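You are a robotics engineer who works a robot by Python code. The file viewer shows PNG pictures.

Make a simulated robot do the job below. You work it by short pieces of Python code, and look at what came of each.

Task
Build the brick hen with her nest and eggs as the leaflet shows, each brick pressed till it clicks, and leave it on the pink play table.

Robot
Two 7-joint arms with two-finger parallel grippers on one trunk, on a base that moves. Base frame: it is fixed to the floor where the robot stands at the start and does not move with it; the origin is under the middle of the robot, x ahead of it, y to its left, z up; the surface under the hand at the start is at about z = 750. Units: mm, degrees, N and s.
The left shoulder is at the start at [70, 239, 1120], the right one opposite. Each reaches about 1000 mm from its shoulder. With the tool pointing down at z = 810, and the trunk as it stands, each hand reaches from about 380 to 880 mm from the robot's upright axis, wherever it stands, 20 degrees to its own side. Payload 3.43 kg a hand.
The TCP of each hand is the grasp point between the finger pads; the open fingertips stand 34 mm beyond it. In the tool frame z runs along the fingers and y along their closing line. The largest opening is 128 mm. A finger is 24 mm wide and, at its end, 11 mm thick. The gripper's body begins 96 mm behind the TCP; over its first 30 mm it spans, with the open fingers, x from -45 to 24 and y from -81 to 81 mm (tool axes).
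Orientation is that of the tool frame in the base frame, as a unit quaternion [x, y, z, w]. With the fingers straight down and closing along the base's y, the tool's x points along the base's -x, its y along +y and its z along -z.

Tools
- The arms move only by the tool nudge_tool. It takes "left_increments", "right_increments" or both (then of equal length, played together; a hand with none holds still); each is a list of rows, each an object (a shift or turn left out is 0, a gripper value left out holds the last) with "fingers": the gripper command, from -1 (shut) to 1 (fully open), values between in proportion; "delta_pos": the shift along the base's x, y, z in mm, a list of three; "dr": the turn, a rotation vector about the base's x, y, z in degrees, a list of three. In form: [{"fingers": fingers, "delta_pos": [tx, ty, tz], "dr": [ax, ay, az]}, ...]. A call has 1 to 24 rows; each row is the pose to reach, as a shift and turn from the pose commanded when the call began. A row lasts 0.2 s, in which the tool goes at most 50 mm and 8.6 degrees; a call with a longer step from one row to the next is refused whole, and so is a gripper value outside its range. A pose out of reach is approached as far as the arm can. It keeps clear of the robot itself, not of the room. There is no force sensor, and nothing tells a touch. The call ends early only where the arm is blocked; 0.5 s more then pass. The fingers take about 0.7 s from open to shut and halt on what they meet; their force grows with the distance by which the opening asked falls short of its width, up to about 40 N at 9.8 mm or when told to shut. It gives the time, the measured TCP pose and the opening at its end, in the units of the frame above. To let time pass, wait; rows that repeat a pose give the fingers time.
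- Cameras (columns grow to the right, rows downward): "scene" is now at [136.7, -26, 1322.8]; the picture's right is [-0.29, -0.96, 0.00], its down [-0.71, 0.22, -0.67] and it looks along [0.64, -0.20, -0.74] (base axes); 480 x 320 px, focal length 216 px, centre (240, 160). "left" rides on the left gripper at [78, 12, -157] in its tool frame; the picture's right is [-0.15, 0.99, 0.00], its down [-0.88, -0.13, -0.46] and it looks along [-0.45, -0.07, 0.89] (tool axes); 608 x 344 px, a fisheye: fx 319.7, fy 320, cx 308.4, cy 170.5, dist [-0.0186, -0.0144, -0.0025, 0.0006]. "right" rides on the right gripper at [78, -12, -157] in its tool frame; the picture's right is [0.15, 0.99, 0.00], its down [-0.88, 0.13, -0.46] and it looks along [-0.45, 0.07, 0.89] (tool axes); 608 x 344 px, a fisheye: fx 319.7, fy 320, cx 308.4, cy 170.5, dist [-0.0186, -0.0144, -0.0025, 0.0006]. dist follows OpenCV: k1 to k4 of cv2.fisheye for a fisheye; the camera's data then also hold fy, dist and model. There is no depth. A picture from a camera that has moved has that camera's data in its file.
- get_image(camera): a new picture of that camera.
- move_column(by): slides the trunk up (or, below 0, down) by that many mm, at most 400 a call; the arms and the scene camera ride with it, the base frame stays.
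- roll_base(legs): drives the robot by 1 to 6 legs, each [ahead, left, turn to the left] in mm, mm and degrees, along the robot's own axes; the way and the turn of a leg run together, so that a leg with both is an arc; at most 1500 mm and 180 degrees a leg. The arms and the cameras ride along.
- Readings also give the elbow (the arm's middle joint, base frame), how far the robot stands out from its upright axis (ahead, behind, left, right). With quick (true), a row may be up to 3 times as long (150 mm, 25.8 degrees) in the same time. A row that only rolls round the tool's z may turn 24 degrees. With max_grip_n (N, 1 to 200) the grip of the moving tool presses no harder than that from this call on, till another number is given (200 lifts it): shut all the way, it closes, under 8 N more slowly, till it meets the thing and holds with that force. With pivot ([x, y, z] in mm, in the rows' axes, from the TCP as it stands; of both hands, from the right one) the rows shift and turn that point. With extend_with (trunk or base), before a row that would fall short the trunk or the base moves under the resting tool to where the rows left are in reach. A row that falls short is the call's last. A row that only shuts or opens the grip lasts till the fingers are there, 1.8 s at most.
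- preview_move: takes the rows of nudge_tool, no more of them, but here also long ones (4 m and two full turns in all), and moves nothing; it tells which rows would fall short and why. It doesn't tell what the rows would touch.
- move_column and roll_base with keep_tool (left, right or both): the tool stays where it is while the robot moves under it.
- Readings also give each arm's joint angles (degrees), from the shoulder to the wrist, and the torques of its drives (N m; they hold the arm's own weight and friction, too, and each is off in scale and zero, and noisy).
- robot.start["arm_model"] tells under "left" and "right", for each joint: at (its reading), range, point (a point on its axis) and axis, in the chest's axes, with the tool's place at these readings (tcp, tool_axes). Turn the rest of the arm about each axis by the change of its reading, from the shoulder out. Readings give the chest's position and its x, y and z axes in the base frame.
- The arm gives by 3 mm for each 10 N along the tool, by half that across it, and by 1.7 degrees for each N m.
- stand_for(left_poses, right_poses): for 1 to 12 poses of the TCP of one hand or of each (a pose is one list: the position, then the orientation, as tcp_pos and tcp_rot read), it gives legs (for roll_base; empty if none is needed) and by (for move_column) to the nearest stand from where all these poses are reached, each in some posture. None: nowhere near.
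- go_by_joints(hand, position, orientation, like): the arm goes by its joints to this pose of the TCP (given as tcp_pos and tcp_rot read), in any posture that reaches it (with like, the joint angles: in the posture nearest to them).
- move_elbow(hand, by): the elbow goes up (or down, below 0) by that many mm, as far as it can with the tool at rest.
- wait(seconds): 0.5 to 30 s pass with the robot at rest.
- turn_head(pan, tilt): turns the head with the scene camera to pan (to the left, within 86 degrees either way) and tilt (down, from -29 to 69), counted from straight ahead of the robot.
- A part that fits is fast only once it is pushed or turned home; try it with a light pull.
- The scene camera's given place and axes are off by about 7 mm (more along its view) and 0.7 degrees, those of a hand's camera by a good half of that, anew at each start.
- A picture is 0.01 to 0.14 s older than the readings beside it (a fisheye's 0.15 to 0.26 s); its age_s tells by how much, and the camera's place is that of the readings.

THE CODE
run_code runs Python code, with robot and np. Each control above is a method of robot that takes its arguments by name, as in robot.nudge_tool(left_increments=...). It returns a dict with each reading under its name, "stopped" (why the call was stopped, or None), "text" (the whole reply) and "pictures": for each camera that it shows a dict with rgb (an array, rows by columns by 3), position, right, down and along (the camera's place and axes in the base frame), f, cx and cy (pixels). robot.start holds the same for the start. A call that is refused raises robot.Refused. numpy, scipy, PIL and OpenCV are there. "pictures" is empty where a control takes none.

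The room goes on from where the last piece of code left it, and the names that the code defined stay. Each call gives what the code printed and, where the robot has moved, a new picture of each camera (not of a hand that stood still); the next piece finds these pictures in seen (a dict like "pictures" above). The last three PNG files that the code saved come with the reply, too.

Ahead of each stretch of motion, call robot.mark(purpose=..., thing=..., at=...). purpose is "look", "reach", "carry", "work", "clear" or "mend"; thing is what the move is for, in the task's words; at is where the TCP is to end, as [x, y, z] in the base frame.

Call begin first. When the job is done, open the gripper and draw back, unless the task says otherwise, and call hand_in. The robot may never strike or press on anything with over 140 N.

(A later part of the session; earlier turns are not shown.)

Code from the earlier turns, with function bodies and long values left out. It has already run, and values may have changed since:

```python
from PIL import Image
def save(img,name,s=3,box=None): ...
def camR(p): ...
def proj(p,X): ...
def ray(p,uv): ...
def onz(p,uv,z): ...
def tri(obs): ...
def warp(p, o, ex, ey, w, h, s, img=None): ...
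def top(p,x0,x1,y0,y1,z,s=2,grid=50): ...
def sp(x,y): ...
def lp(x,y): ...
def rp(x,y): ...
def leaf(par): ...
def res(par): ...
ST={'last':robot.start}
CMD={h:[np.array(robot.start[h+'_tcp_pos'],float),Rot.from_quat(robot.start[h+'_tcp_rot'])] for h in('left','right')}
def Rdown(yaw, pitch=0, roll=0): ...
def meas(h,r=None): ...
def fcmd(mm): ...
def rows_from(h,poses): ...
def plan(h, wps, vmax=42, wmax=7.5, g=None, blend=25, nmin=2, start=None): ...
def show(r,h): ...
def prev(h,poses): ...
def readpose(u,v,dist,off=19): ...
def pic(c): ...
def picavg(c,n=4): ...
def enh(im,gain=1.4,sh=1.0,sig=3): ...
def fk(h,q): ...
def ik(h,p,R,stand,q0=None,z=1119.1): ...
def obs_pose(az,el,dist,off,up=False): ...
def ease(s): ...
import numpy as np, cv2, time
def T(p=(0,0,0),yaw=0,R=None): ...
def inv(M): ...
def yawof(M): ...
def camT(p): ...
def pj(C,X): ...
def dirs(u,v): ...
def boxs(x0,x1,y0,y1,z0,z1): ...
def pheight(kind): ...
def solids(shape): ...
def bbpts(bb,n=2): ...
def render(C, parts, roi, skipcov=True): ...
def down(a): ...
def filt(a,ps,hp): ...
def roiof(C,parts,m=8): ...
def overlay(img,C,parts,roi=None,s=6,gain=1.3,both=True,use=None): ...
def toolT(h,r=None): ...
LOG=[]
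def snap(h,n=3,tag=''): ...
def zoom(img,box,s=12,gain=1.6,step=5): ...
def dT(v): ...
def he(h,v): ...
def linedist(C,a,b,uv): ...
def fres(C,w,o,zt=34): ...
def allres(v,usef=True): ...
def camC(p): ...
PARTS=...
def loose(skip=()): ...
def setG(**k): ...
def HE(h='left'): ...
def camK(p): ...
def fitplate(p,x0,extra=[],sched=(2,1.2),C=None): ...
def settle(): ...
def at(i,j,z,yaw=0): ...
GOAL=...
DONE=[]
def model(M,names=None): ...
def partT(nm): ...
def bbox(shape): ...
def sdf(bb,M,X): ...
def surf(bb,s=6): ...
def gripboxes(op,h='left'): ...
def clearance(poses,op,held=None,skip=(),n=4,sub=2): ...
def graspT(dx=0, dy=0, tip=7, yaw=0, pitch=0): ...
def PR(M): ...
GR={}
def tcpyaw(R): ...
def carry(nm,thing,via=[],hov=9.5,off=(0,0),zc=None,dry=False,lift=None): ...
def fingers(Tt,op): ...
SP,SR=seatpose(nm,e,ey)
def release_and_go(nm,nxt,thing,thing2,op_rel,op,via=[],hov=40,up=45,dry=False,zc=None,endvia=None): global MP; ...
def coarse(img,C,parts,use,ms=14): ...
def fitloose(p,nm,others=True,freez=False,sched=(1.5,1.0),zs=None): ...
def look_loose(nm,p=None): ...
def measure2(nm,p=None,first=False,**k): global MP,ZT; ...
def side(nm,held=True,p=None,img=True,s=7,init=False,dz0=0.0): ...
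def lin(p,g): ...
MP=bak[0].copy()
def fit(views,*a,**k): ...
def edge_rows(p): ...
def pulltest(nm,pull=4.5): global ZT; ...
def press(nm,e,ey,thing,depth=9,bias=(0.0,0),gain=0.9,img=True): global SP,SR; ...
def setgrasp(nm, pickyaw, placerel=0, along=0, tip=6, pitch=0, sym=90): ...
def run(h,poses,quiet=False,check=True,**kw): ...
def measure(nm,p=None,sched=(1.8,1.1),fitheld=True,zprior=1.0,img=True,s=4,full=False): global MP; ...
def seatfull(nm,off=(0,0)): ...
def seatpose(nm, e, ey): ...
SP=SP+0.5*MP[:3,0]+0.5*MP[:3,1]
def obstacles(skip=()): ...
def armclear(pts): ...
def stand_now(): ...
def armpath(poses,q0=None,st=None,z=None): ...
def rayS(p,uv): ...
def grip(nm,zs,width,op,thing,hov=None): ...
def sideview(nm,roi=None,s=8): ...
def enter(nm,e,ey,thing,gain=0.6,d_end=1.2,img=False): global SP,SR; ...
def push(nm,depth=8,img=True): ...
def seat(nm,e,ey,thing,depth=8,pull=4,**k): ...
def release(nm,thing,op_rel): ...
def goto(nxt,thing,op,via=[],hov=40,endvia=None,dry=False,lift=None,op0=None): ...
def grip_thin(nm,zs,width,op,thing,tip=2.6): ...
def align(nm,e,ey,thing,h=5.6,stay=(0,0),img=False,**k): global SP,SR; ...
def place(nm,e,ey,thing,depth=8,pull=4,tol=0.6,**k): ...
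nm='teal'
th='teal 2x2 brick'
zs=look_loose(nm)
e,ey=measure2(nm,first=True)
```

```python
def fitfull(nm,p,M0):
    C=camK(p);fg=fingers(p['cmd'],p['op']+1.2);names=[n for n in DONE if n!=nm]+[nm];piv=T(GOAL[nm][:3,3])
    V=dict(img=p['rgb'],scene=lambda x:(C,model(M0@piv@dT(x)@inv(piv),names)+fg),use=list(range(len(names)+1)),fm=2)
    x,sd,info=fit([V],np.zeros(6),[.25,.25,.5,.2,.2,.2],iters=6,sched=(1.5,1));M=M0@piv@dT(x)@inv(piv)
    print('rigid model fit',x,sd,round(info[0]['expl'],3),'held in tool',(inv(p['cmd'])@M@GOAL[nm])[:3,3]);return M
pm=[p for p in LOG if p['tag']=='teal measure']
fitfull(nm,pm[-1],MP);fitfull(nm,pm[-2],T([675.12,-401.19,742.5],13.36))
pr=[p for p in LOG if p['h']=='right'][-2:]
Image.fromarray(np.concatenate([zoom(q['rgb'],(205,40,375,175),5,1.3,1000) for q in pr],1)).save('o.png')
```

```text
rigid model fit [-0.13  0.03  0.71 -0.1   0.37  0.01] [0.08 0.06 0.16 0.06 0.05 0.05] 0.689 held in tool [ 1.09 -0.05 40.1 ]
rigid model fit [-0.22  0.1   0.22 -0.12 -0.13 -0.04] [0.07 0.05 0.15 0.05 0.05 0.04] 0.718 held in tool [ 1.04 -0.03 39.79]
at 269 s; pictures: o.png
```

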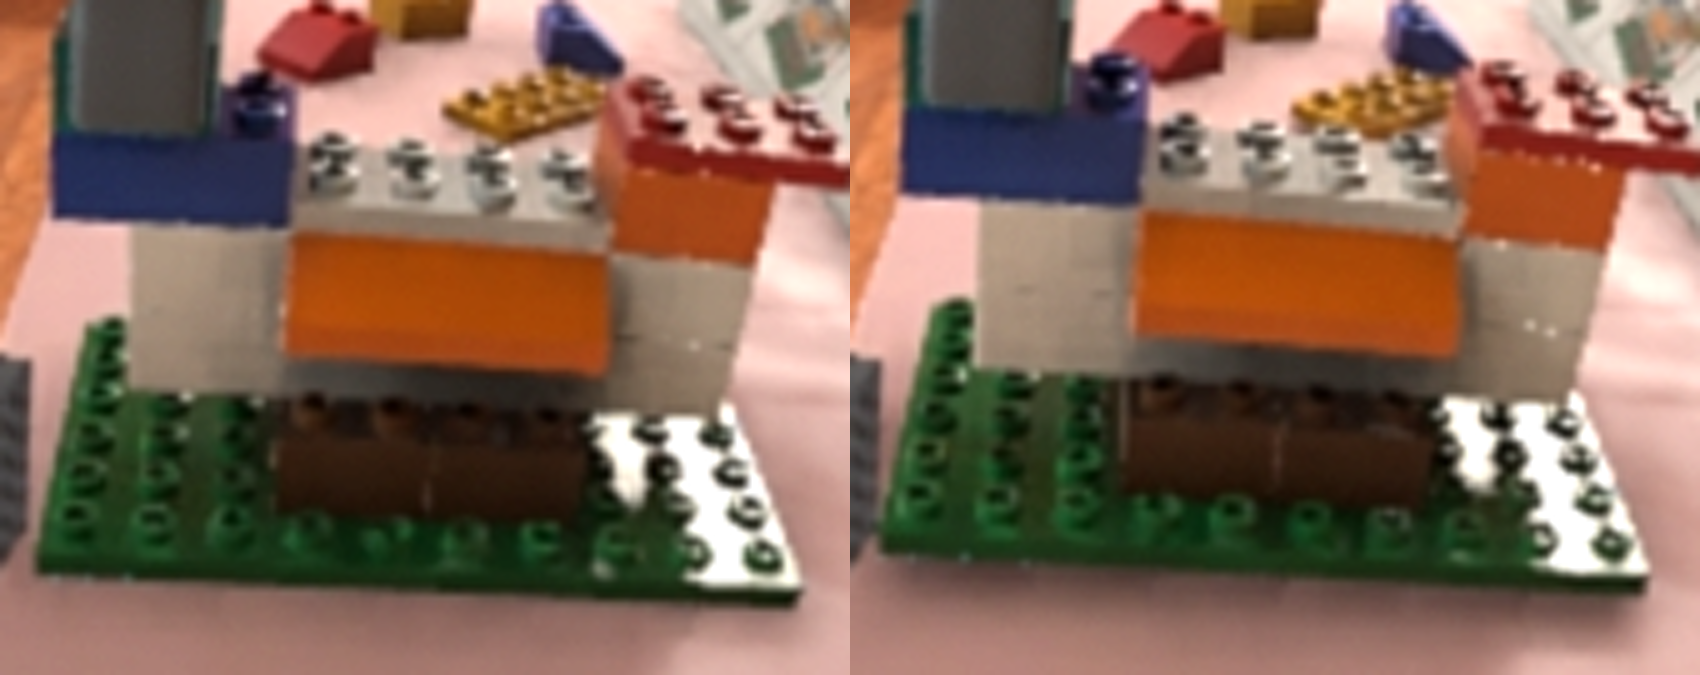

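```python
release(nm,th,44)
nm='yplate';th='yellow 2x4 plate'
setgrasp(nm,57,tip=3,along=-11,sym=180)
goto(nm,th,46,via=[((640,-280,905),Rdown(35))])
zs=look_loose(nm)
pp=LOG[-1]
for n in('bslope','rslope'): print(n,pj(camK(pp),partT(n)[:3,3]))
```

```text
yplate pick yaw 57.5 place yaw 13.3 part yaw in model 0
10 rows; clear [('Mteal', (23.9, 0)), ('rslope', (32.8, 7)), ('yplate', (32.9, 7)), ('Mblue', (43.1, 0))] at grip [('rslope', (26.6, 0)), ('bslope', (42.7, 0)), ('spare', (49.4, 0)), ('leaflet', (61.1, 0))]
left t 272.9 pos [ 673.  -168.5  827.5] err [ 2.58 -1.83  2.8 ] rot err [0.   0.   0.12] open 45.8 stopped None
left t 273.4 pos [ 673.  -168.   827.1] err [ 2.58 -1.33  2.4 ] rot err [ 0.06 -0.1   0.12] open 45.8 stopped None
yplate coarse [-1.55 -1.85] 0.75 fit [ 674.94 -159.15  746.48   57.85] shift [-1.39 -1.76 -1.22  0.33] [0.09 0.11 0.35 0.12] 0.74
table here in command frame 746.7 (reading says 746.7 ) pose [ 674.87 -159.23   57.85]
bslope [[354.01 204.28]]
rslope [[406.46  80.46]]
at 273 s; pictures: scene, left, o.png
```

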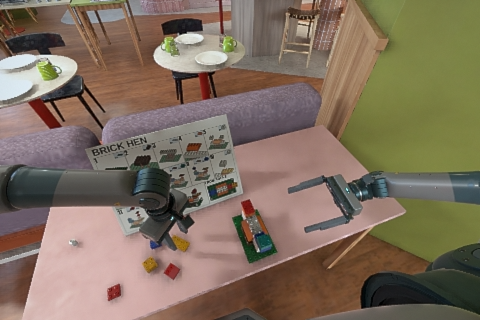

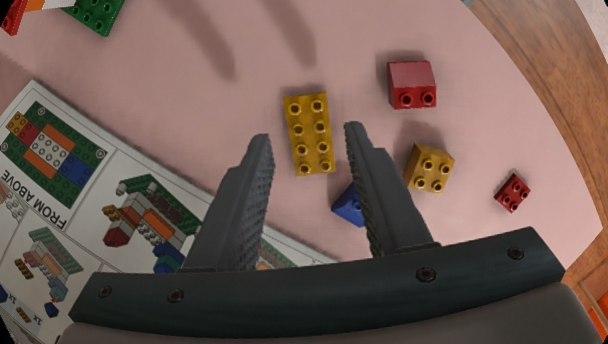

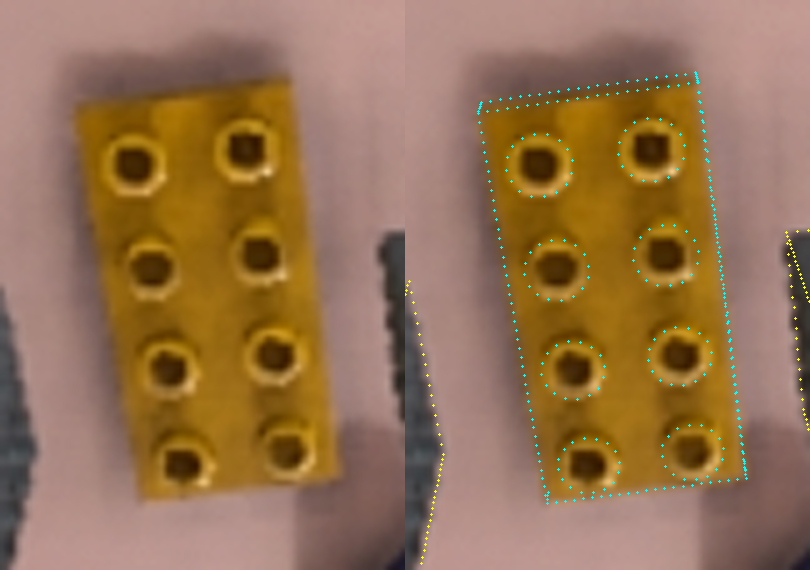

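```python
grip_thin(nm,zs,32,45,th,tip=2.8)
p0=CMD['left'][0]
carry(nm,th,via=[((700,-280,910),Rdown(35))],hov=10,zc=915)
e,ey=measure2(nm,first=True)
```

```text
left t 275.7 pos [ 670.9 -169.6  785.5] err [ 1.88 -1.05  1.96] rot err [0.1  0.06 0.14] open 45.8 stopped None
yplate coarse [1.37 0.67] 0.68 fit [ 676.25 -158.86  747.1    57.54] shift [ 1.38  0.37 -0.6  -0.31] [0.08 0.09 0.24 0.1 ] 0.68
fingertips above the table 2.44; part in tool [-12.05  -0.97  36.44] wanted [-11.   0.  37.]
left t 276.2 pos [ 671.  -169.2  785.7] err [ 1.98 -0.65  2.16] rot err [0.15 0.21 0.14] open 30.5 stopped None
12 rows; clear [('Mred23', (15.5, 8)), ('Morange', (21.9, 8)), ('Mwplate', (34.7, 8)), ('bslope', (38.7, 0))]
left t 279.0 pos [ 730.1 -388.9  884.9] err [3.54 0.15 0.6 ] rot err [0.11 0.01 0.14] open 30.9 stopped None
coarse model [-0.16  1.72] 0.82 held [0.64 0.7 ] 0.54
model moved [-0.04 -0.49  0.5  -0.  ] expl 0.79 at [ 674.9 -400.   748.4] 13.3
held moved [-0.22 -0.17  0.29  0.86 -0.  ] sd [0.12 0.06 0.29 0.13 0.01] expl 0.63; in tool [-12.62   0.21  36.15]
ERROR along,across,height [ 1.41 -1.   10.15] yaw 0.86 lean [-0. -0.]
at 279 s; pictures: scene, left, o.png
```

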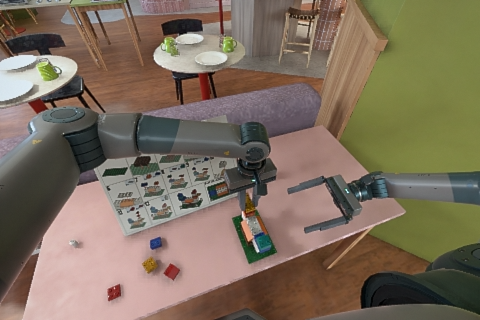

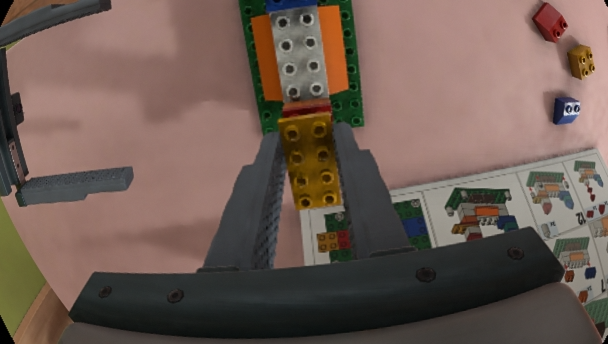

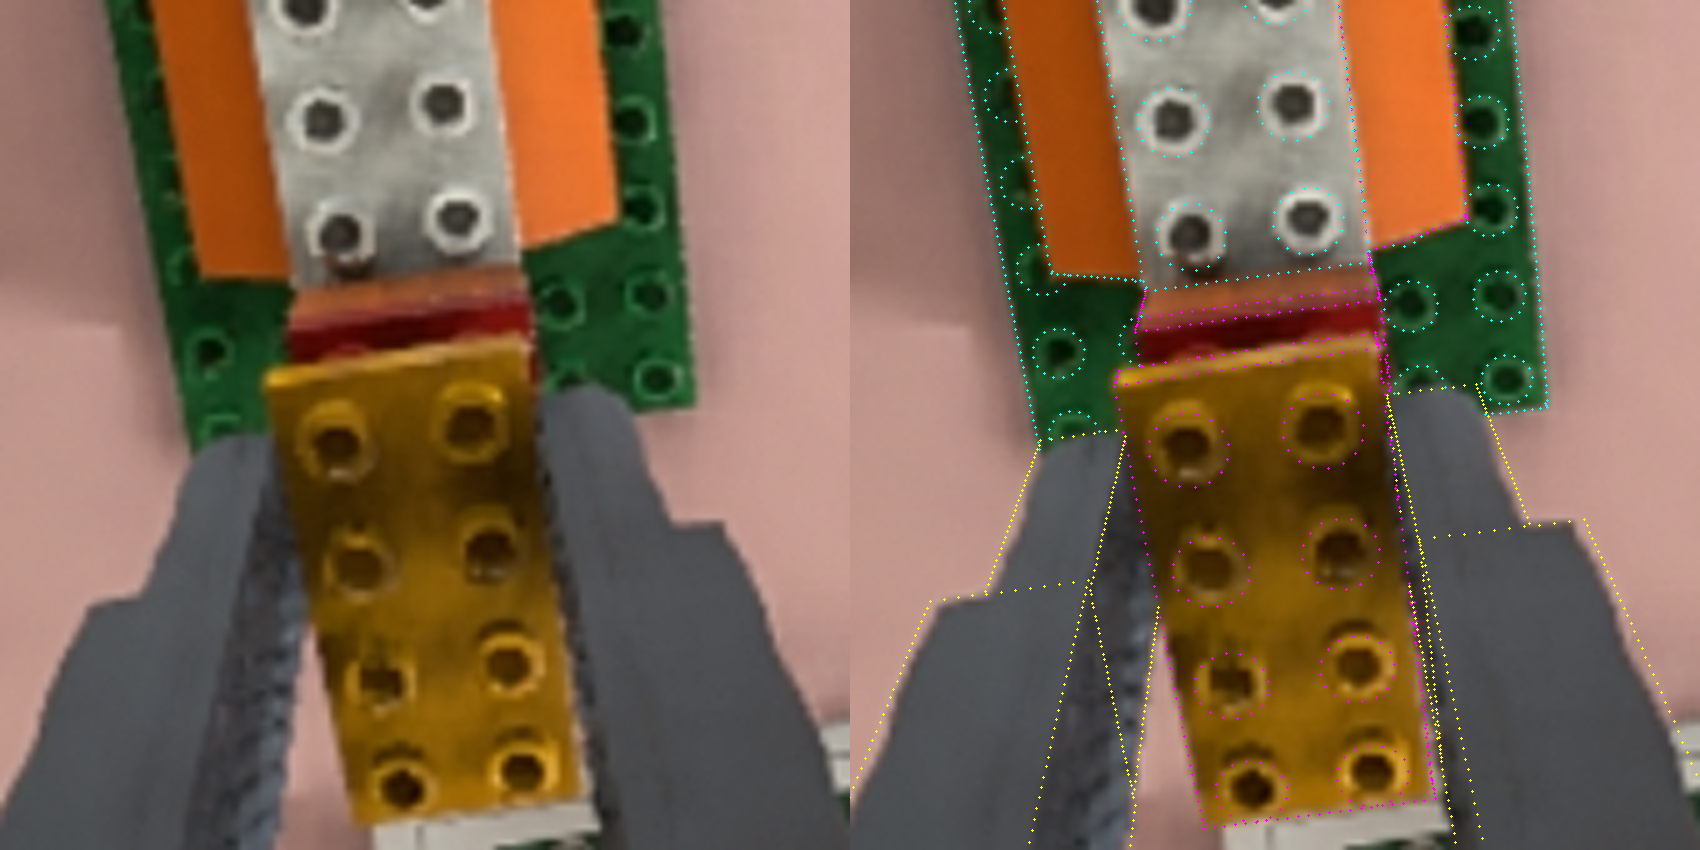

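```python
def seat(nm,e,ey,thing,depth=8,pull=4,**k):
    ea,eya=enter(nm,e,ey,thing,**k)
    if ea[2]>3.7 or np.abs(ea[:2]).max()>0.75: print('NOT ENTERED');return False,(ea,eya)
    e1,ey1=push(nm,depth)
    print('drop %.2f'%(ea[2]-e1[2]))
    if ea[2]-e1[2]<1.7: print('NO CLICK');return False,(e1,ey1)
    e2,rise=pulltest(nm,pull)
    ok=abs(e2[2]-e1[2])<1.2 and rise.max()>1.5;print('HOLDS' if ok else 'CHECK THE HOLD');return ok,(e2,ey1)
ok,_=place(nm,e,ey,th,depth=10,stay=(0.1,0),tol=0.8)
```

```text
left t 281.0 pos [ 727.6 -387.5  881.3] err [2.59 0.69 1.35] rot err [0.22 0.14 0.19] open 30.9 stopped None
model moved [-0.04 -0.46  0.99  0.14] expl 0.78 at [ 674.96 -400.46  747.94] 13.44
held moved [ 0.01 -0.04 -0.21  0.27  0.  ] sd [0.08 0.05 0.16 0.12 0.01] expl 0.66; in tool [-12.62   0.17  36.37]
ERROR along,across,height [0.15 0.26 6.05] yaw 0.13 lean [ 0. -0.]
left t 282.2 pos [ 727.6 -387.9  879.8] err [2.65 0.43 4.7 ] rot err [ 0.24 -0.09  0.21] open 30.9 stopped None
model moved [ 0.27 -0.25  1.74  0.21] expl 0.75 at [ 675.28 -400.64  745.35] 13.65
held moved [-0.   -0.03 -0.04  0.07  0.  ] sd [0.06 0.05 0.09 0.11 0.01] expl 0.64; in tool [-12.62   0.14  36.41]
ERROR along,across,height [-0.21  0.09  3.75] yaw -0.15 lean [ 0. -0.]
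NOT ENTERED
at 282 s; pictures: scene, left
```

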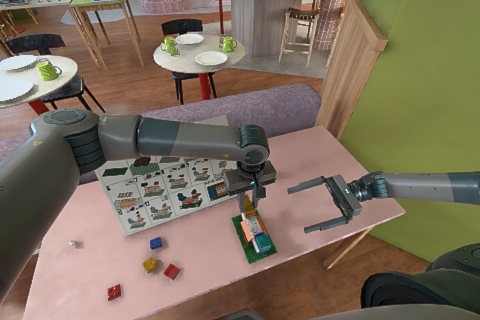

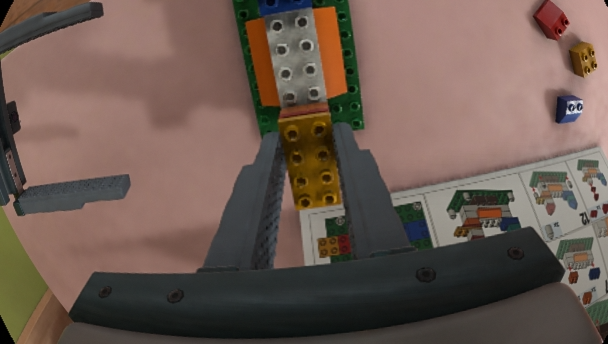

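```python
ea=_[0]
e1,ey1=push(nm,10);print('drop',ea[2]-e1[2])
if ea[2]-e1[2]>2.2: e2,rise=pulltest(nm,4.5)
```

```text
left t 283.7 pos [ 728.2 -388.6  874.6] err [ 3.25 -0.27 10.7 ] rot err [0.23 0.02 0.21] open 30.9 stopped None
model moved [-0.21  0.04  0.44  0.04] expl 0.78 at [ 675.07 -400.65  738.04] 13.68
held moved [ 0.08 -0.01  0.02 -0.   -0.  ] sd [0.06 0.05 0.09 0.12 0.01] expl 0.59; in tool [-12.7    0.13  36.38]
ERROR along,across,height [ 0.08 -0.01 -0.12] yaw -0.18 lean [-0.  0.]
drop 3.872780543429826
PULL: plate edge rose by px [3.21 3.31]
model moved [-0.01  0.03  2.03 -0.1 ] expl 0.77 at [ 675.05 -400.62  752.48] 13.59

ERROR along,across,height [ 0.09  0.07 -0.06] yaw -0.08 lean [-0.  0.]
at 285 s; pictures: scene, o.png
```

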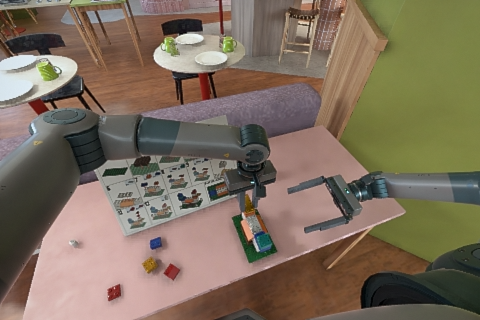

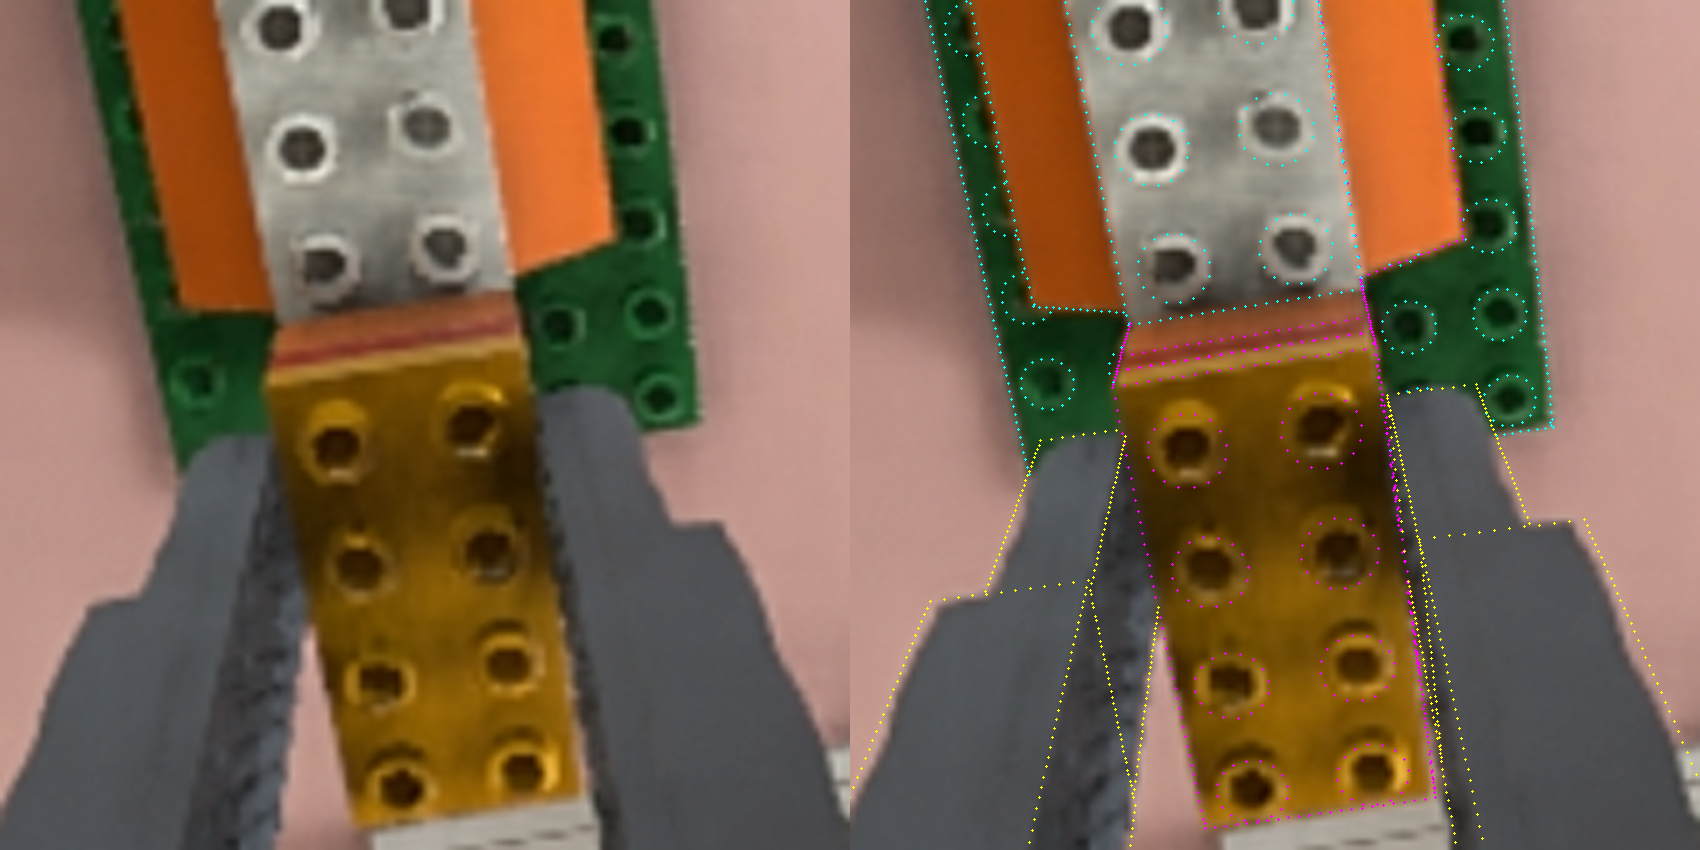

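```python
def seat(nm,e,ey,thing,depth=8,pull=4,**k):
    ea,eya=enter(nm,e,ey,thing,**k)
    if (ea[2]>3.7 and np.abs(ea[:2]).max()>0.4) or np.abs(ea[:2]).max()>0.75 or ea[2]>4.6: print('NOT ENTERED');return False,(ea,eya)
    e1,ey1=push(nm,depth)
    print('drop %.2f'%(ea[2]-e1[2]))
    if ea[2]-e1[2]<2.0 or e1[2]>1.5: print('NO CLICK');return False,(e1,ey1)
    e2,rise=pulltest(nm,pull)
    ok=abs(e2[2]-e1[2])<1.2 and rise.max()>1.5;print('HOLDS' if ok else 'CHECK THE HOLD');return ok,(e2,ey1)
release(nm,th,44)
nm='bslope';th='blue slope brick'
setgrasp(nm,14,tip=6,along=-1,sym=360)
goto(nm,th,48,via=[((700,-250,905),None)])
zs=look_loose(nm)
```

```text
bslope pick yaw 14.2 place yaw 13.6 part yaw in model 0
11 rows; clear [('bslope', (23.7, 8)), ('Myplate', (31.4, 0)), ('Mred23', (37.7, 0)), ('spare', (37.7, 8))] at grip [('spare', (30.4, 0)), ('leaflet', (43.4, 0)), ('stand', (47.5, 0)), ('prop', (63.7, 0))]
left t 288.8 pos [690.3 -86.  828.6] err [3.88 0.26 0.9 ] rot err [-0.01  0.11  0.09] open 47.9 stopped None
left t 289.3 pos [690.1 -85.8 828.5] err [3.68 0.46 0.8 ] rot err [0.1  0.13 0.21] open 47.9 stopped None
bslope coarse [-0.51 -2.18] 0.71 fit [686.97 -87.86 748.16  14.63] shift [-0.42 -1.84  0.46  0.48] [0.22 0.07 0.6  0.31] 0.66
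table here in command frame 748.4 (reading says 748.3 ) pose [686.89 -87.87  14.63]
at 289 s; pictures: scene, left, o.png
```

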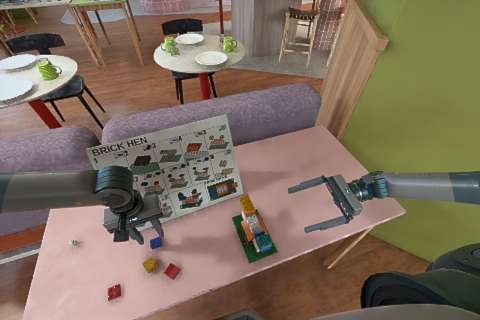

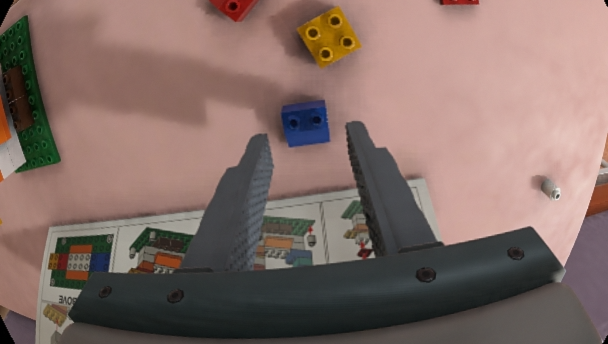

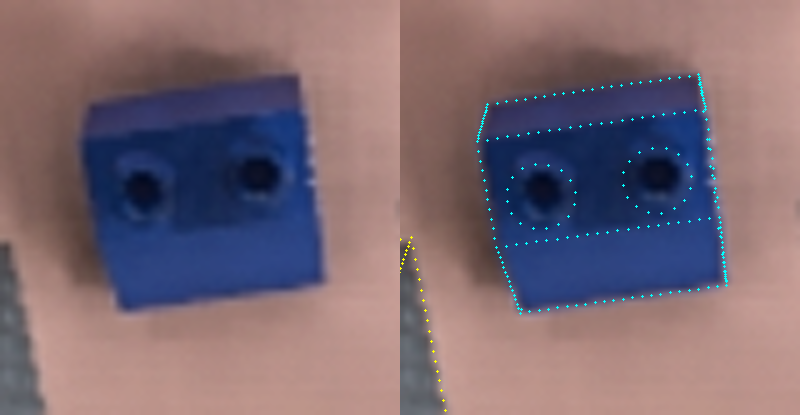

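```python
grip(nm,zs,32,46,th)
carry(nm,th,via=[((650,-250,915),None)],hov=10,zc=930)
e,ey=measure2(nm,first=True)
```

```text
left t 291.2 pos [688.5 -88.9 789.4] err [ 2.58 -0.78  1.02] rot err [0.33 0.16 0.19] open 30.3 stopped None
14 rows; clear [('Mteal', (15.5, 10)), ('Mblue', (34.7, 10)), ('spare', (39.5, 0)), ('Mwplate', (50.2, 10))]
left t 294.4 pos [ 613.8 -414.5  901.2] err [1.93 1.39 1.1 ] rot err [0.2  0.25 0.08] open 30.3 stopped None
coarse model [2.16 1.28] 0.78 held [ 0.7  -0.52] 0.65
model moved [-1.22 -0.41  1.25  0.26] expl 0.72 at [ 676.12 -400.02  748.55] 13.85
held moved [-0.36  0.58  0.05  0.25  0.  ] sd [0.13 0.09 0.35 0.15 0.01] expl 0.83; in tool [-1.2  -0.09 39.95]
ERROR along,across,height [-0.98 -0.12  9.2 ] yaw -0.02 lean [ 0. -0.]
at 295 s; pictures: scene, left, o.png
```

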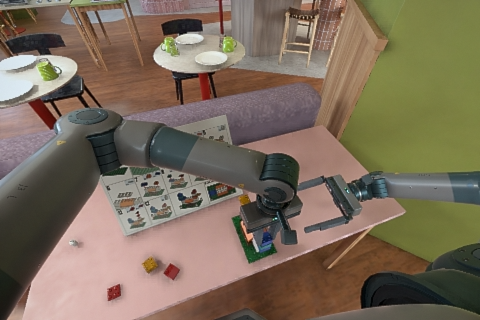

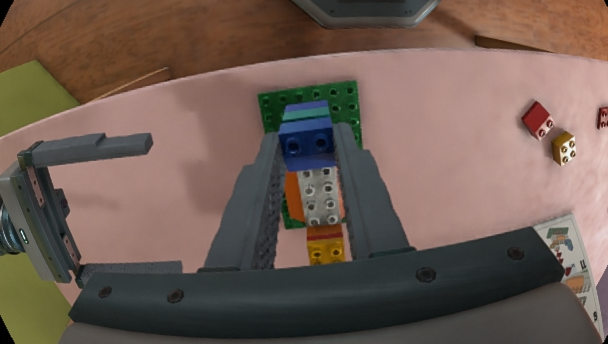

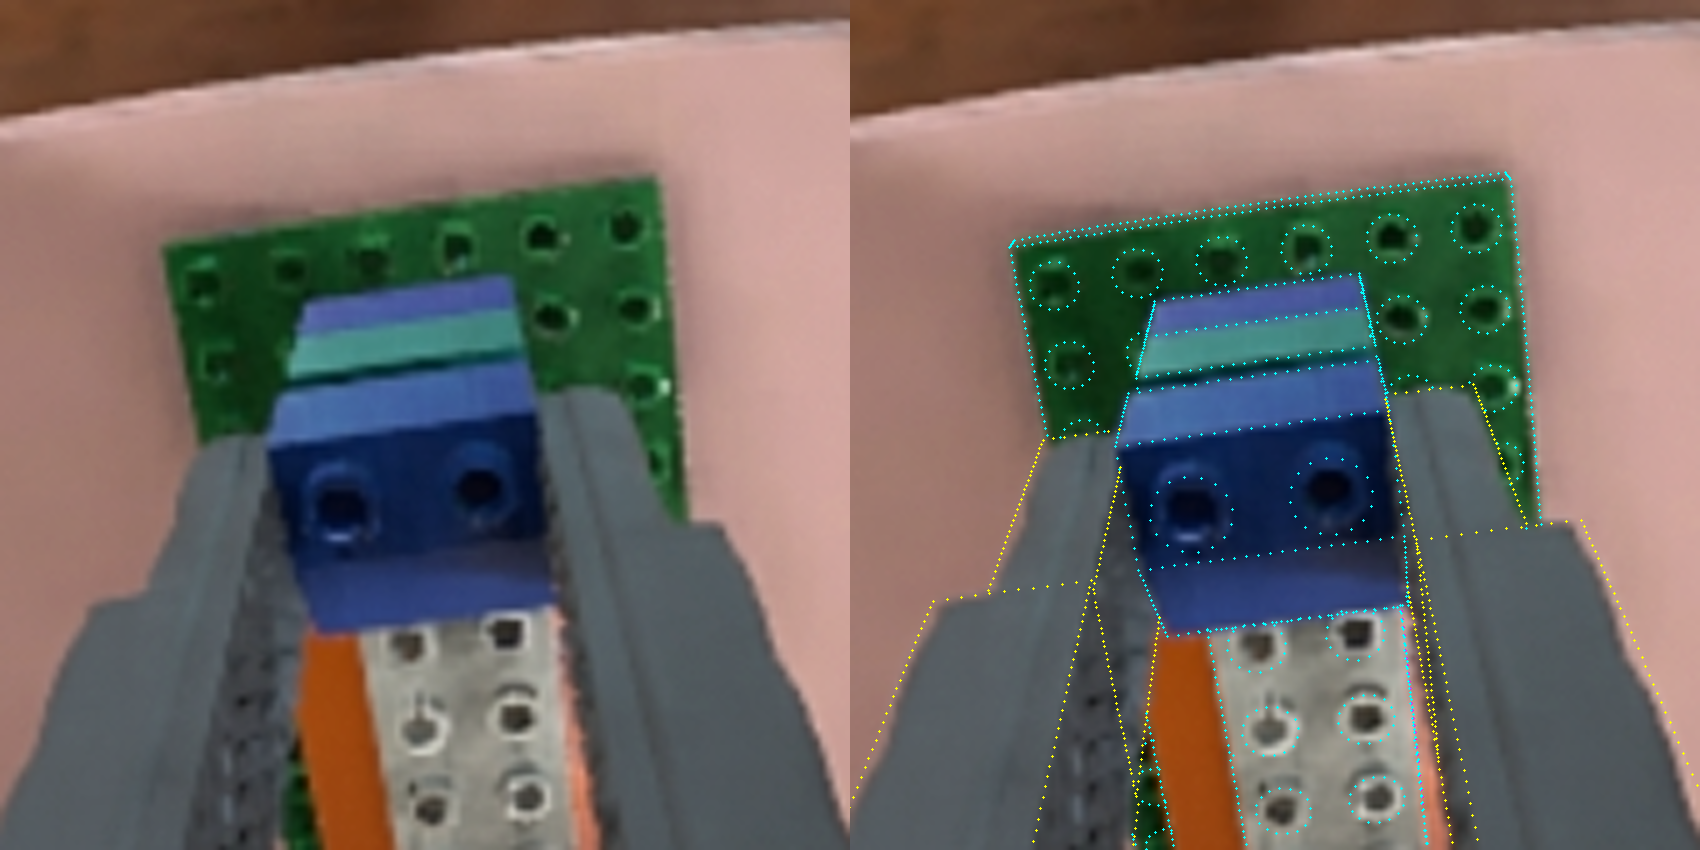

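```python
ok,_=place(nm,e,ey,th,depth=6.5,stay=(0.0,0),tol=0.75,pull=3.5)
```

```text
left t 296.2 pos [ 615.7 -415.9  897.9] err [ 2.91 -0.36  1.2 ] rot err [0.2  0.25 0.06] open 30.3 stopped None
model moved [-0.4   0.39  0.81  0.02] expl 0.73 at [ 675.64 -399.74  747.9 ] 13.87
held moved [ 0.01 -0.03  0.03  0.14  0.  ] sd [0.07 0.1  0.17 0.16 0.01] expl 0.78; in tool [-1.22 -0.12 39.91]
ERROR along,across,height [ 0.41 -0.39  6.48] yaw 0.11 lean [ 0. -0.]
left t 297.6 pos [ 614.7 -415.9  895.1] err [ 2.21 -0.54  3.68] rot err [0.09 0.24 0.06] open 30.3 stopped None
model moved [ 0.56 -0.14  0.46 -0.19] expl 0.69 at [ 676.22 -399.74  745.08] 13.68
held moved [-0.01  0.04 -0.01  0.01  0.  ] sd [0.05 0.08 0.1  0.15 0.01] expl 0.77; in tool [-1.21 -0.08 39.93]
ERROR along,across,height [-0.4  -0.19  4.02] yaw 0.20 lean [ 0. -0.]
NOT ENTERED
at 298 s; pictures: scene, left
```

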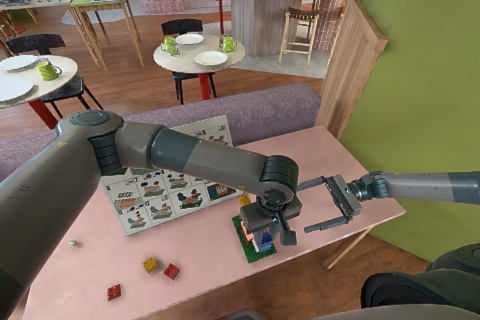

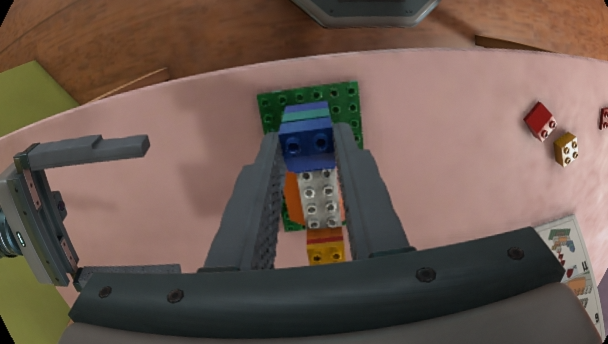

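```python
ea=_[0];SP=SP+0.5*MP[:3,0]+0.15*MP[:3,1]
run('left',[(SP+[0,0,1.2],SR,None)],quiet=True)
e1,ey1=push(nm,6.5);print('drop',ea[2]-e1[2])
if ea[2]-e1[2]>2.6: e2,rise=pulltest(nm,3.5)
```

```text
left t 299.3 pos [ 614.2 -414.7  891.8] err [1.26 0.4  8.08] rot err [ 0.14 -0.21  0.06] open 30.3 stopped None
model moved [0.35 0.25 0.38 0.03] expl 0.68 at [ 676.49 -399.41  740.6 ] 13.71
held moved [ 0.03 -0.03 -0.01 -0.01 -0.  ] sd [0.05 0.08 0.1  0.16 0.01] expl 0.80; in tool [-1.24 -0.11 39.94]
ERROR along,across,height [-0.22 -0.3   0.78] yaw 0.16 lean [-0.  0.]
drop 3.2362821269429105
PULL: plate edge rose by px [2.14 1.47]
model moved [-0.13 -0.1   0.24  0.1 ] expl 0.66 at [ 676.39 -399.54  749.41] 13.81

ERROR along,across,height [-0.09 -0.09  1.97] yaw 0.07 lean [-0.  0.]
at 301 s; pictures: scene, o.png
```

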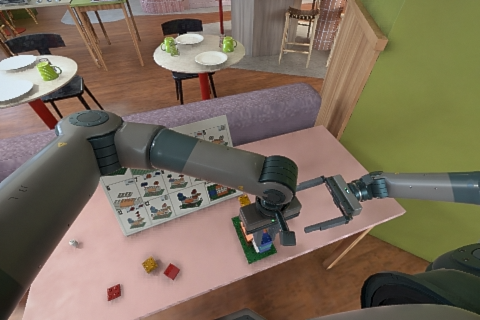

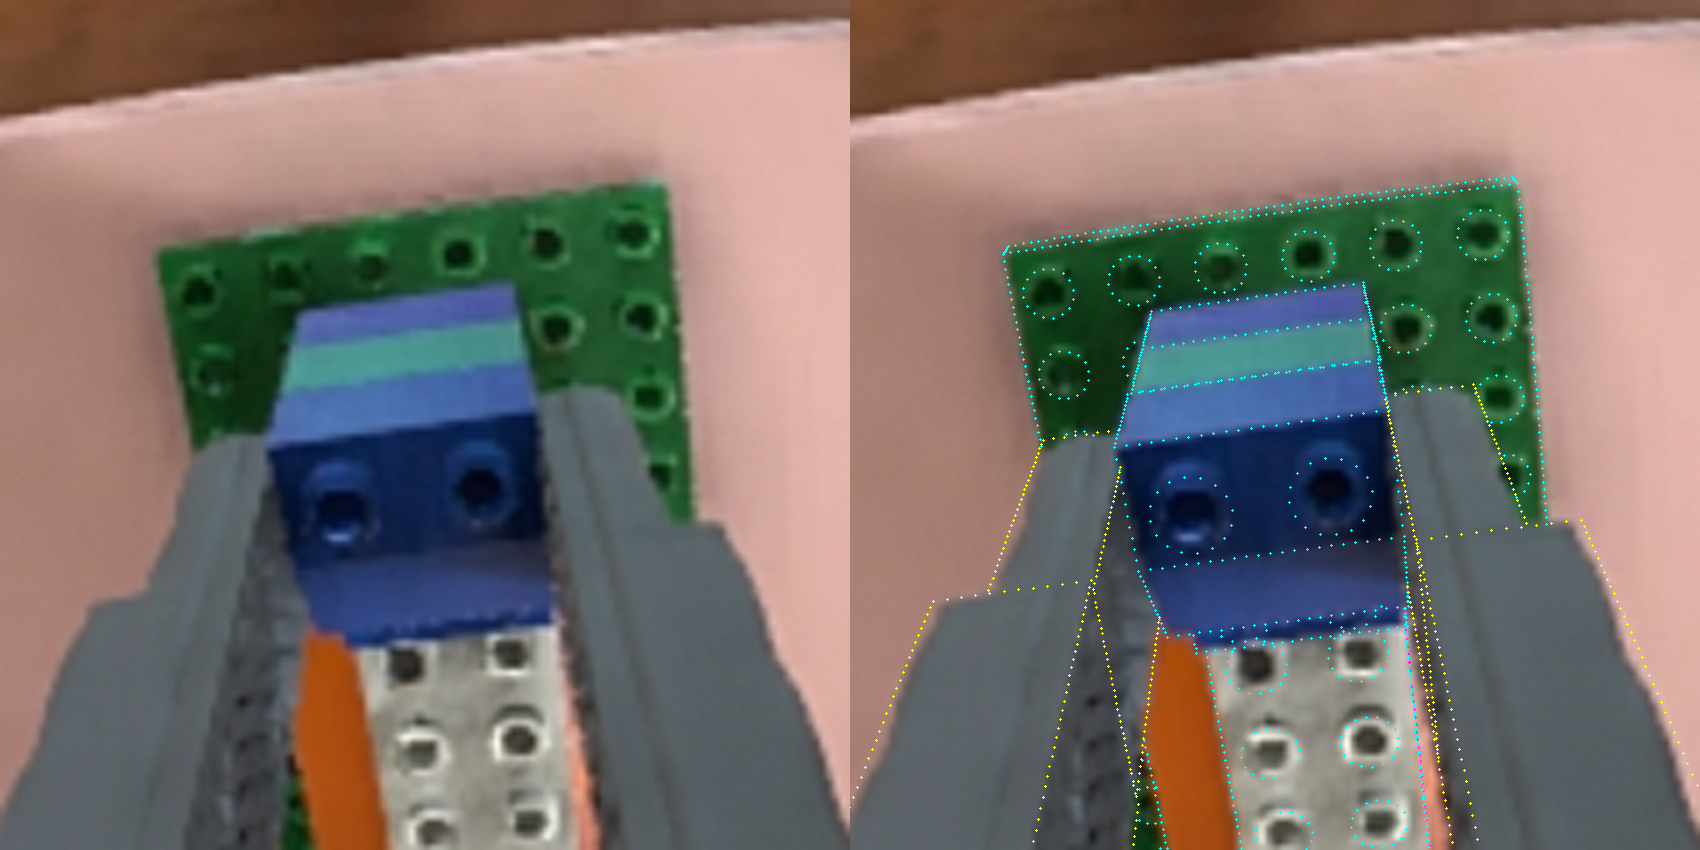

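```python
pm=[p for p in LOG if p['tag']=='bslope measure']
fitfull(nm,pm[-1],MP);fitfull(nm,pm[-2],T([676.49,-399.41,740.6],13.71))
pr=[p for p in LOG if p['h']=='right'][-2:]
Image.fromarray(np.concatenate([zoom(q['rgb'],(205,10,345,170),6,1.5,1000) for q in pr],1)).save('o.png')
Image.fromarray(np.concatenate([zoom(q['rgb'],(265,75,350,185),9,1.5,1000) for q in pm[-2:]],1)).save('o2.png')
```

```text
rigid model fit [ 0.18 -0.02  0.65  0.01  0.46  0.01] [0.07 0.06 0.17 0.05 0.05 0.04] 0.684 held in tool [-1.51 -0.04 41.26]
rigid model fit [ 0.06 -0.19 -0.08  0.13 -0.02  0.07] [0.07 0.06 0.17 0.05 0.04 0.04] 0.684 held in tool [-1.51 -0.   40.79]
at 301 s; pictures: o.png, o2.png
```

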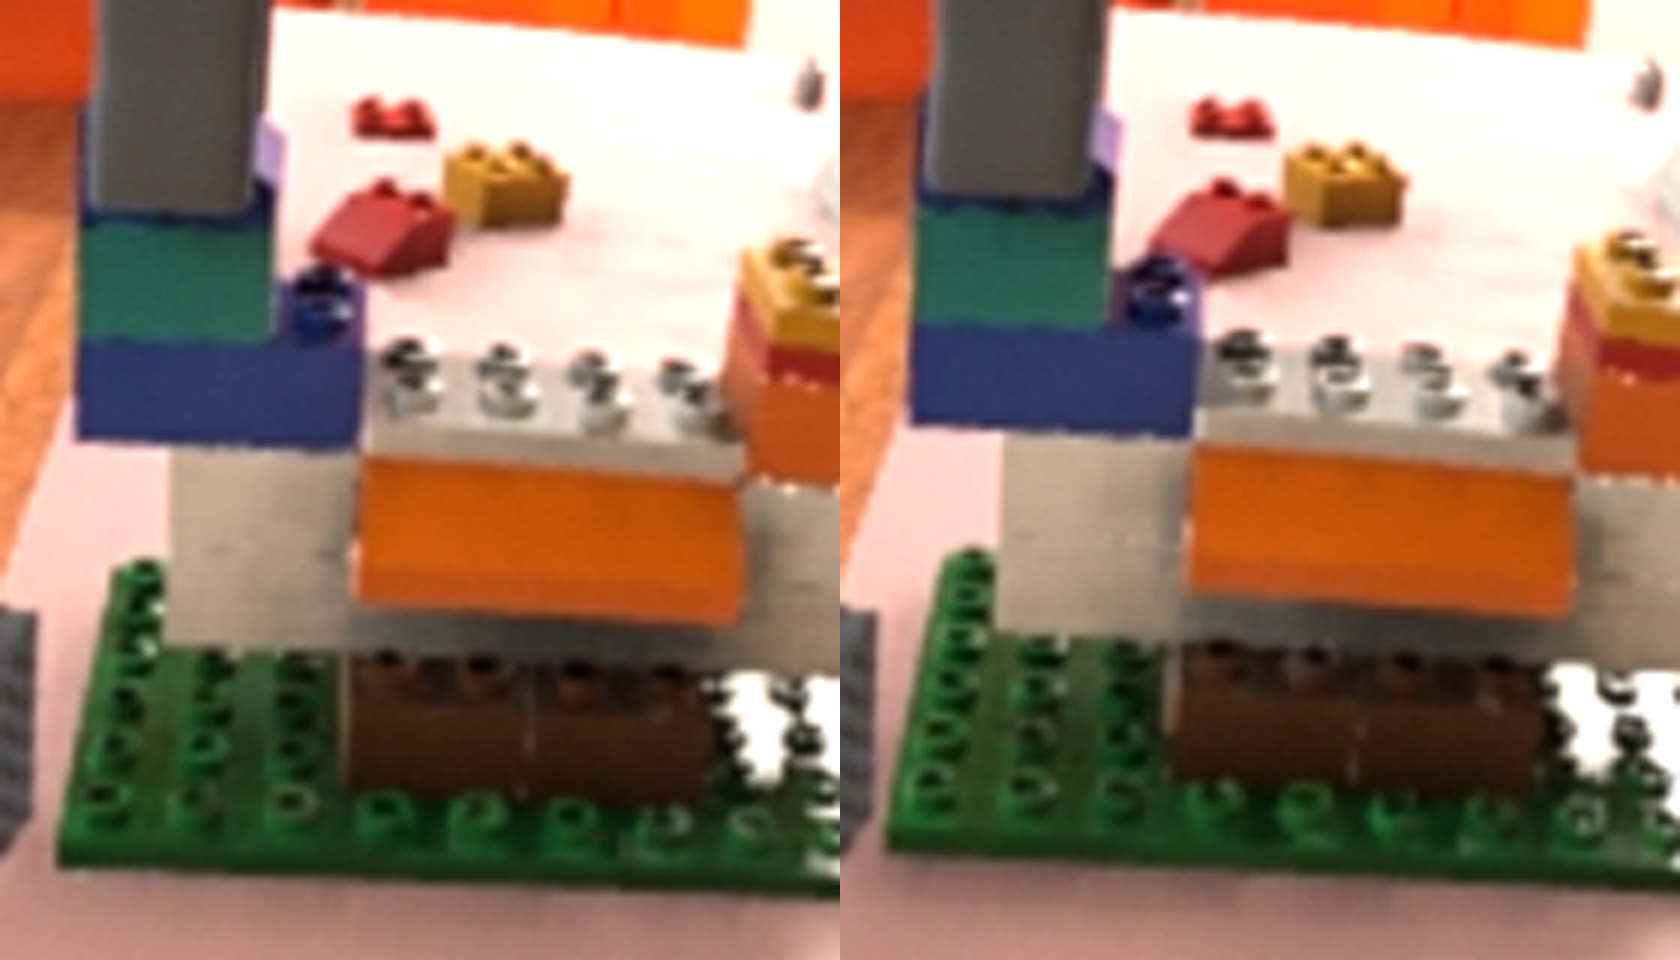

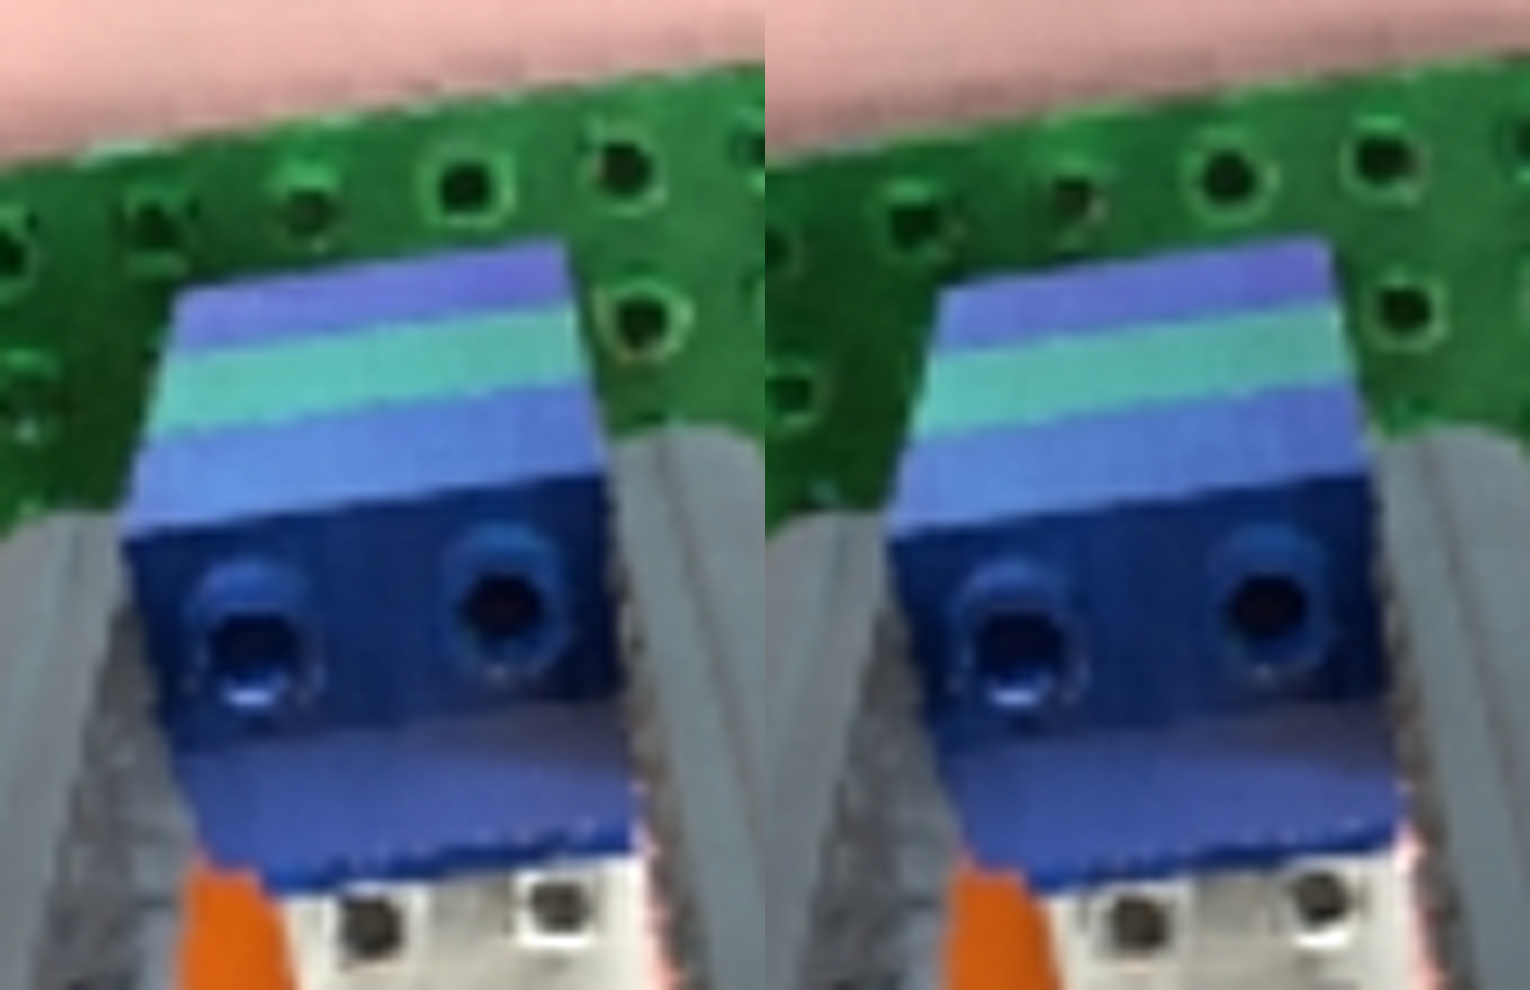

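```python
print(PARTS['wC'],ST['last']['chest position'],ST['last']['left_joint angles'])
via=[((645,-100,915),Rdown(50)),((670,90,890),Rdown(80,-10)),((790,190,885),Rdown(100,-22)),((935,140,865),Rdown(103,-25))]
for pit in(-20,-25,-30):
    setgrasp('wC',103,along=1,tip=9,pitch=pit)
    p,R=PR(partT('wC')@GR['wC'])
    via[2]=(via[2][0],Rdown(100,pit+3));via[3]=(via[3][0],Rdown(103,pit))
    pl=goto('wC','',48,via=via,endvia=p+[-6,30,58],dry=True)
    o,q,pts=armpath(pl+[(p,R,0)]);print(pit,o[-7:],q.round(0),pts[3].round(0))
```

```text
[('brick', 2, 2), np.float64(978.3332709603676), np.float64(5.7350633170988), np.float64(13.234551826189037)] [264.5, -310.8, 1244.1] [80.5, -9.4, -101.2, 111.2, -102.1, 84.5, -53.9]
wC pick yaw 103.2 place yaw 13.8 part yaw in model -90
25 rows; clear [('wC', (22.7, 22)), ('leaflet', (25.5, 20)), ('prop', (27.6, 22)), ('stand', (41.7, 22))] at grip [('stand', (12.1, 0)), ('prop', (18.3, 0)), ('leaflet', (49.2, 0)), ('egg2', (100.7, 0))]
every row is in reach
-20 [(134.0, 0), (123.0, 0), (98.0, 0), (67.0, 0), (37.0, 0), (22.0, 0), (0.0, 0)] [ 72.  25. -93.  48. -76.  63. -69.] [ 641.  150. 1120.]
wC pick yaw 103.2 place yaw 13.8 part yaw in model -90
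25 rows; clear [('wC', (21.8, 22)), ('prop', (27.6, 22)), ('leaflet', (29.3, 21)), ('stand', (40.8, 22))] at grip [('stand', (12.0, 0)), ('prop', (18.3, 0)), ('leaflet', (50.3, 0)), ('egg2', (90.0, 0))]
every row is in reach
-25 [(149.0, 0), (137.0, 0), (111.0, 0), (77.0, 0), (45.0, 0), (29.0, 0), (14.0, 0)] [ 71.  26. -92.  47. -70.  62. -74.] [ 635.  156. 1114.]
wC pick yaw 103.2 place yaw 13.8 part yaw in model -90
25 rows; clear [('wC', (21.0, 22)), ('prop', (27.6, 22)), ('leaflet', (35.3, 21)), ('stand', (39.9, 22))] at grip [('stand', (11.9, 0)), ('prop', (18.3, 0)), ('leaflet', (54.5, 0)), ('egg2', (79.0, 0))]
every row is in reach
-30 [(164.0, 0), (151.0, 0), (124.0, 0), (89.0, 0), (55.0, 0), (39.0, 0), (30.0, 0)] [ 70.  26. -91.  45. -64.  62. -80.] [ 630.  160. 1107.]
at 301 s; pictures: scene
```

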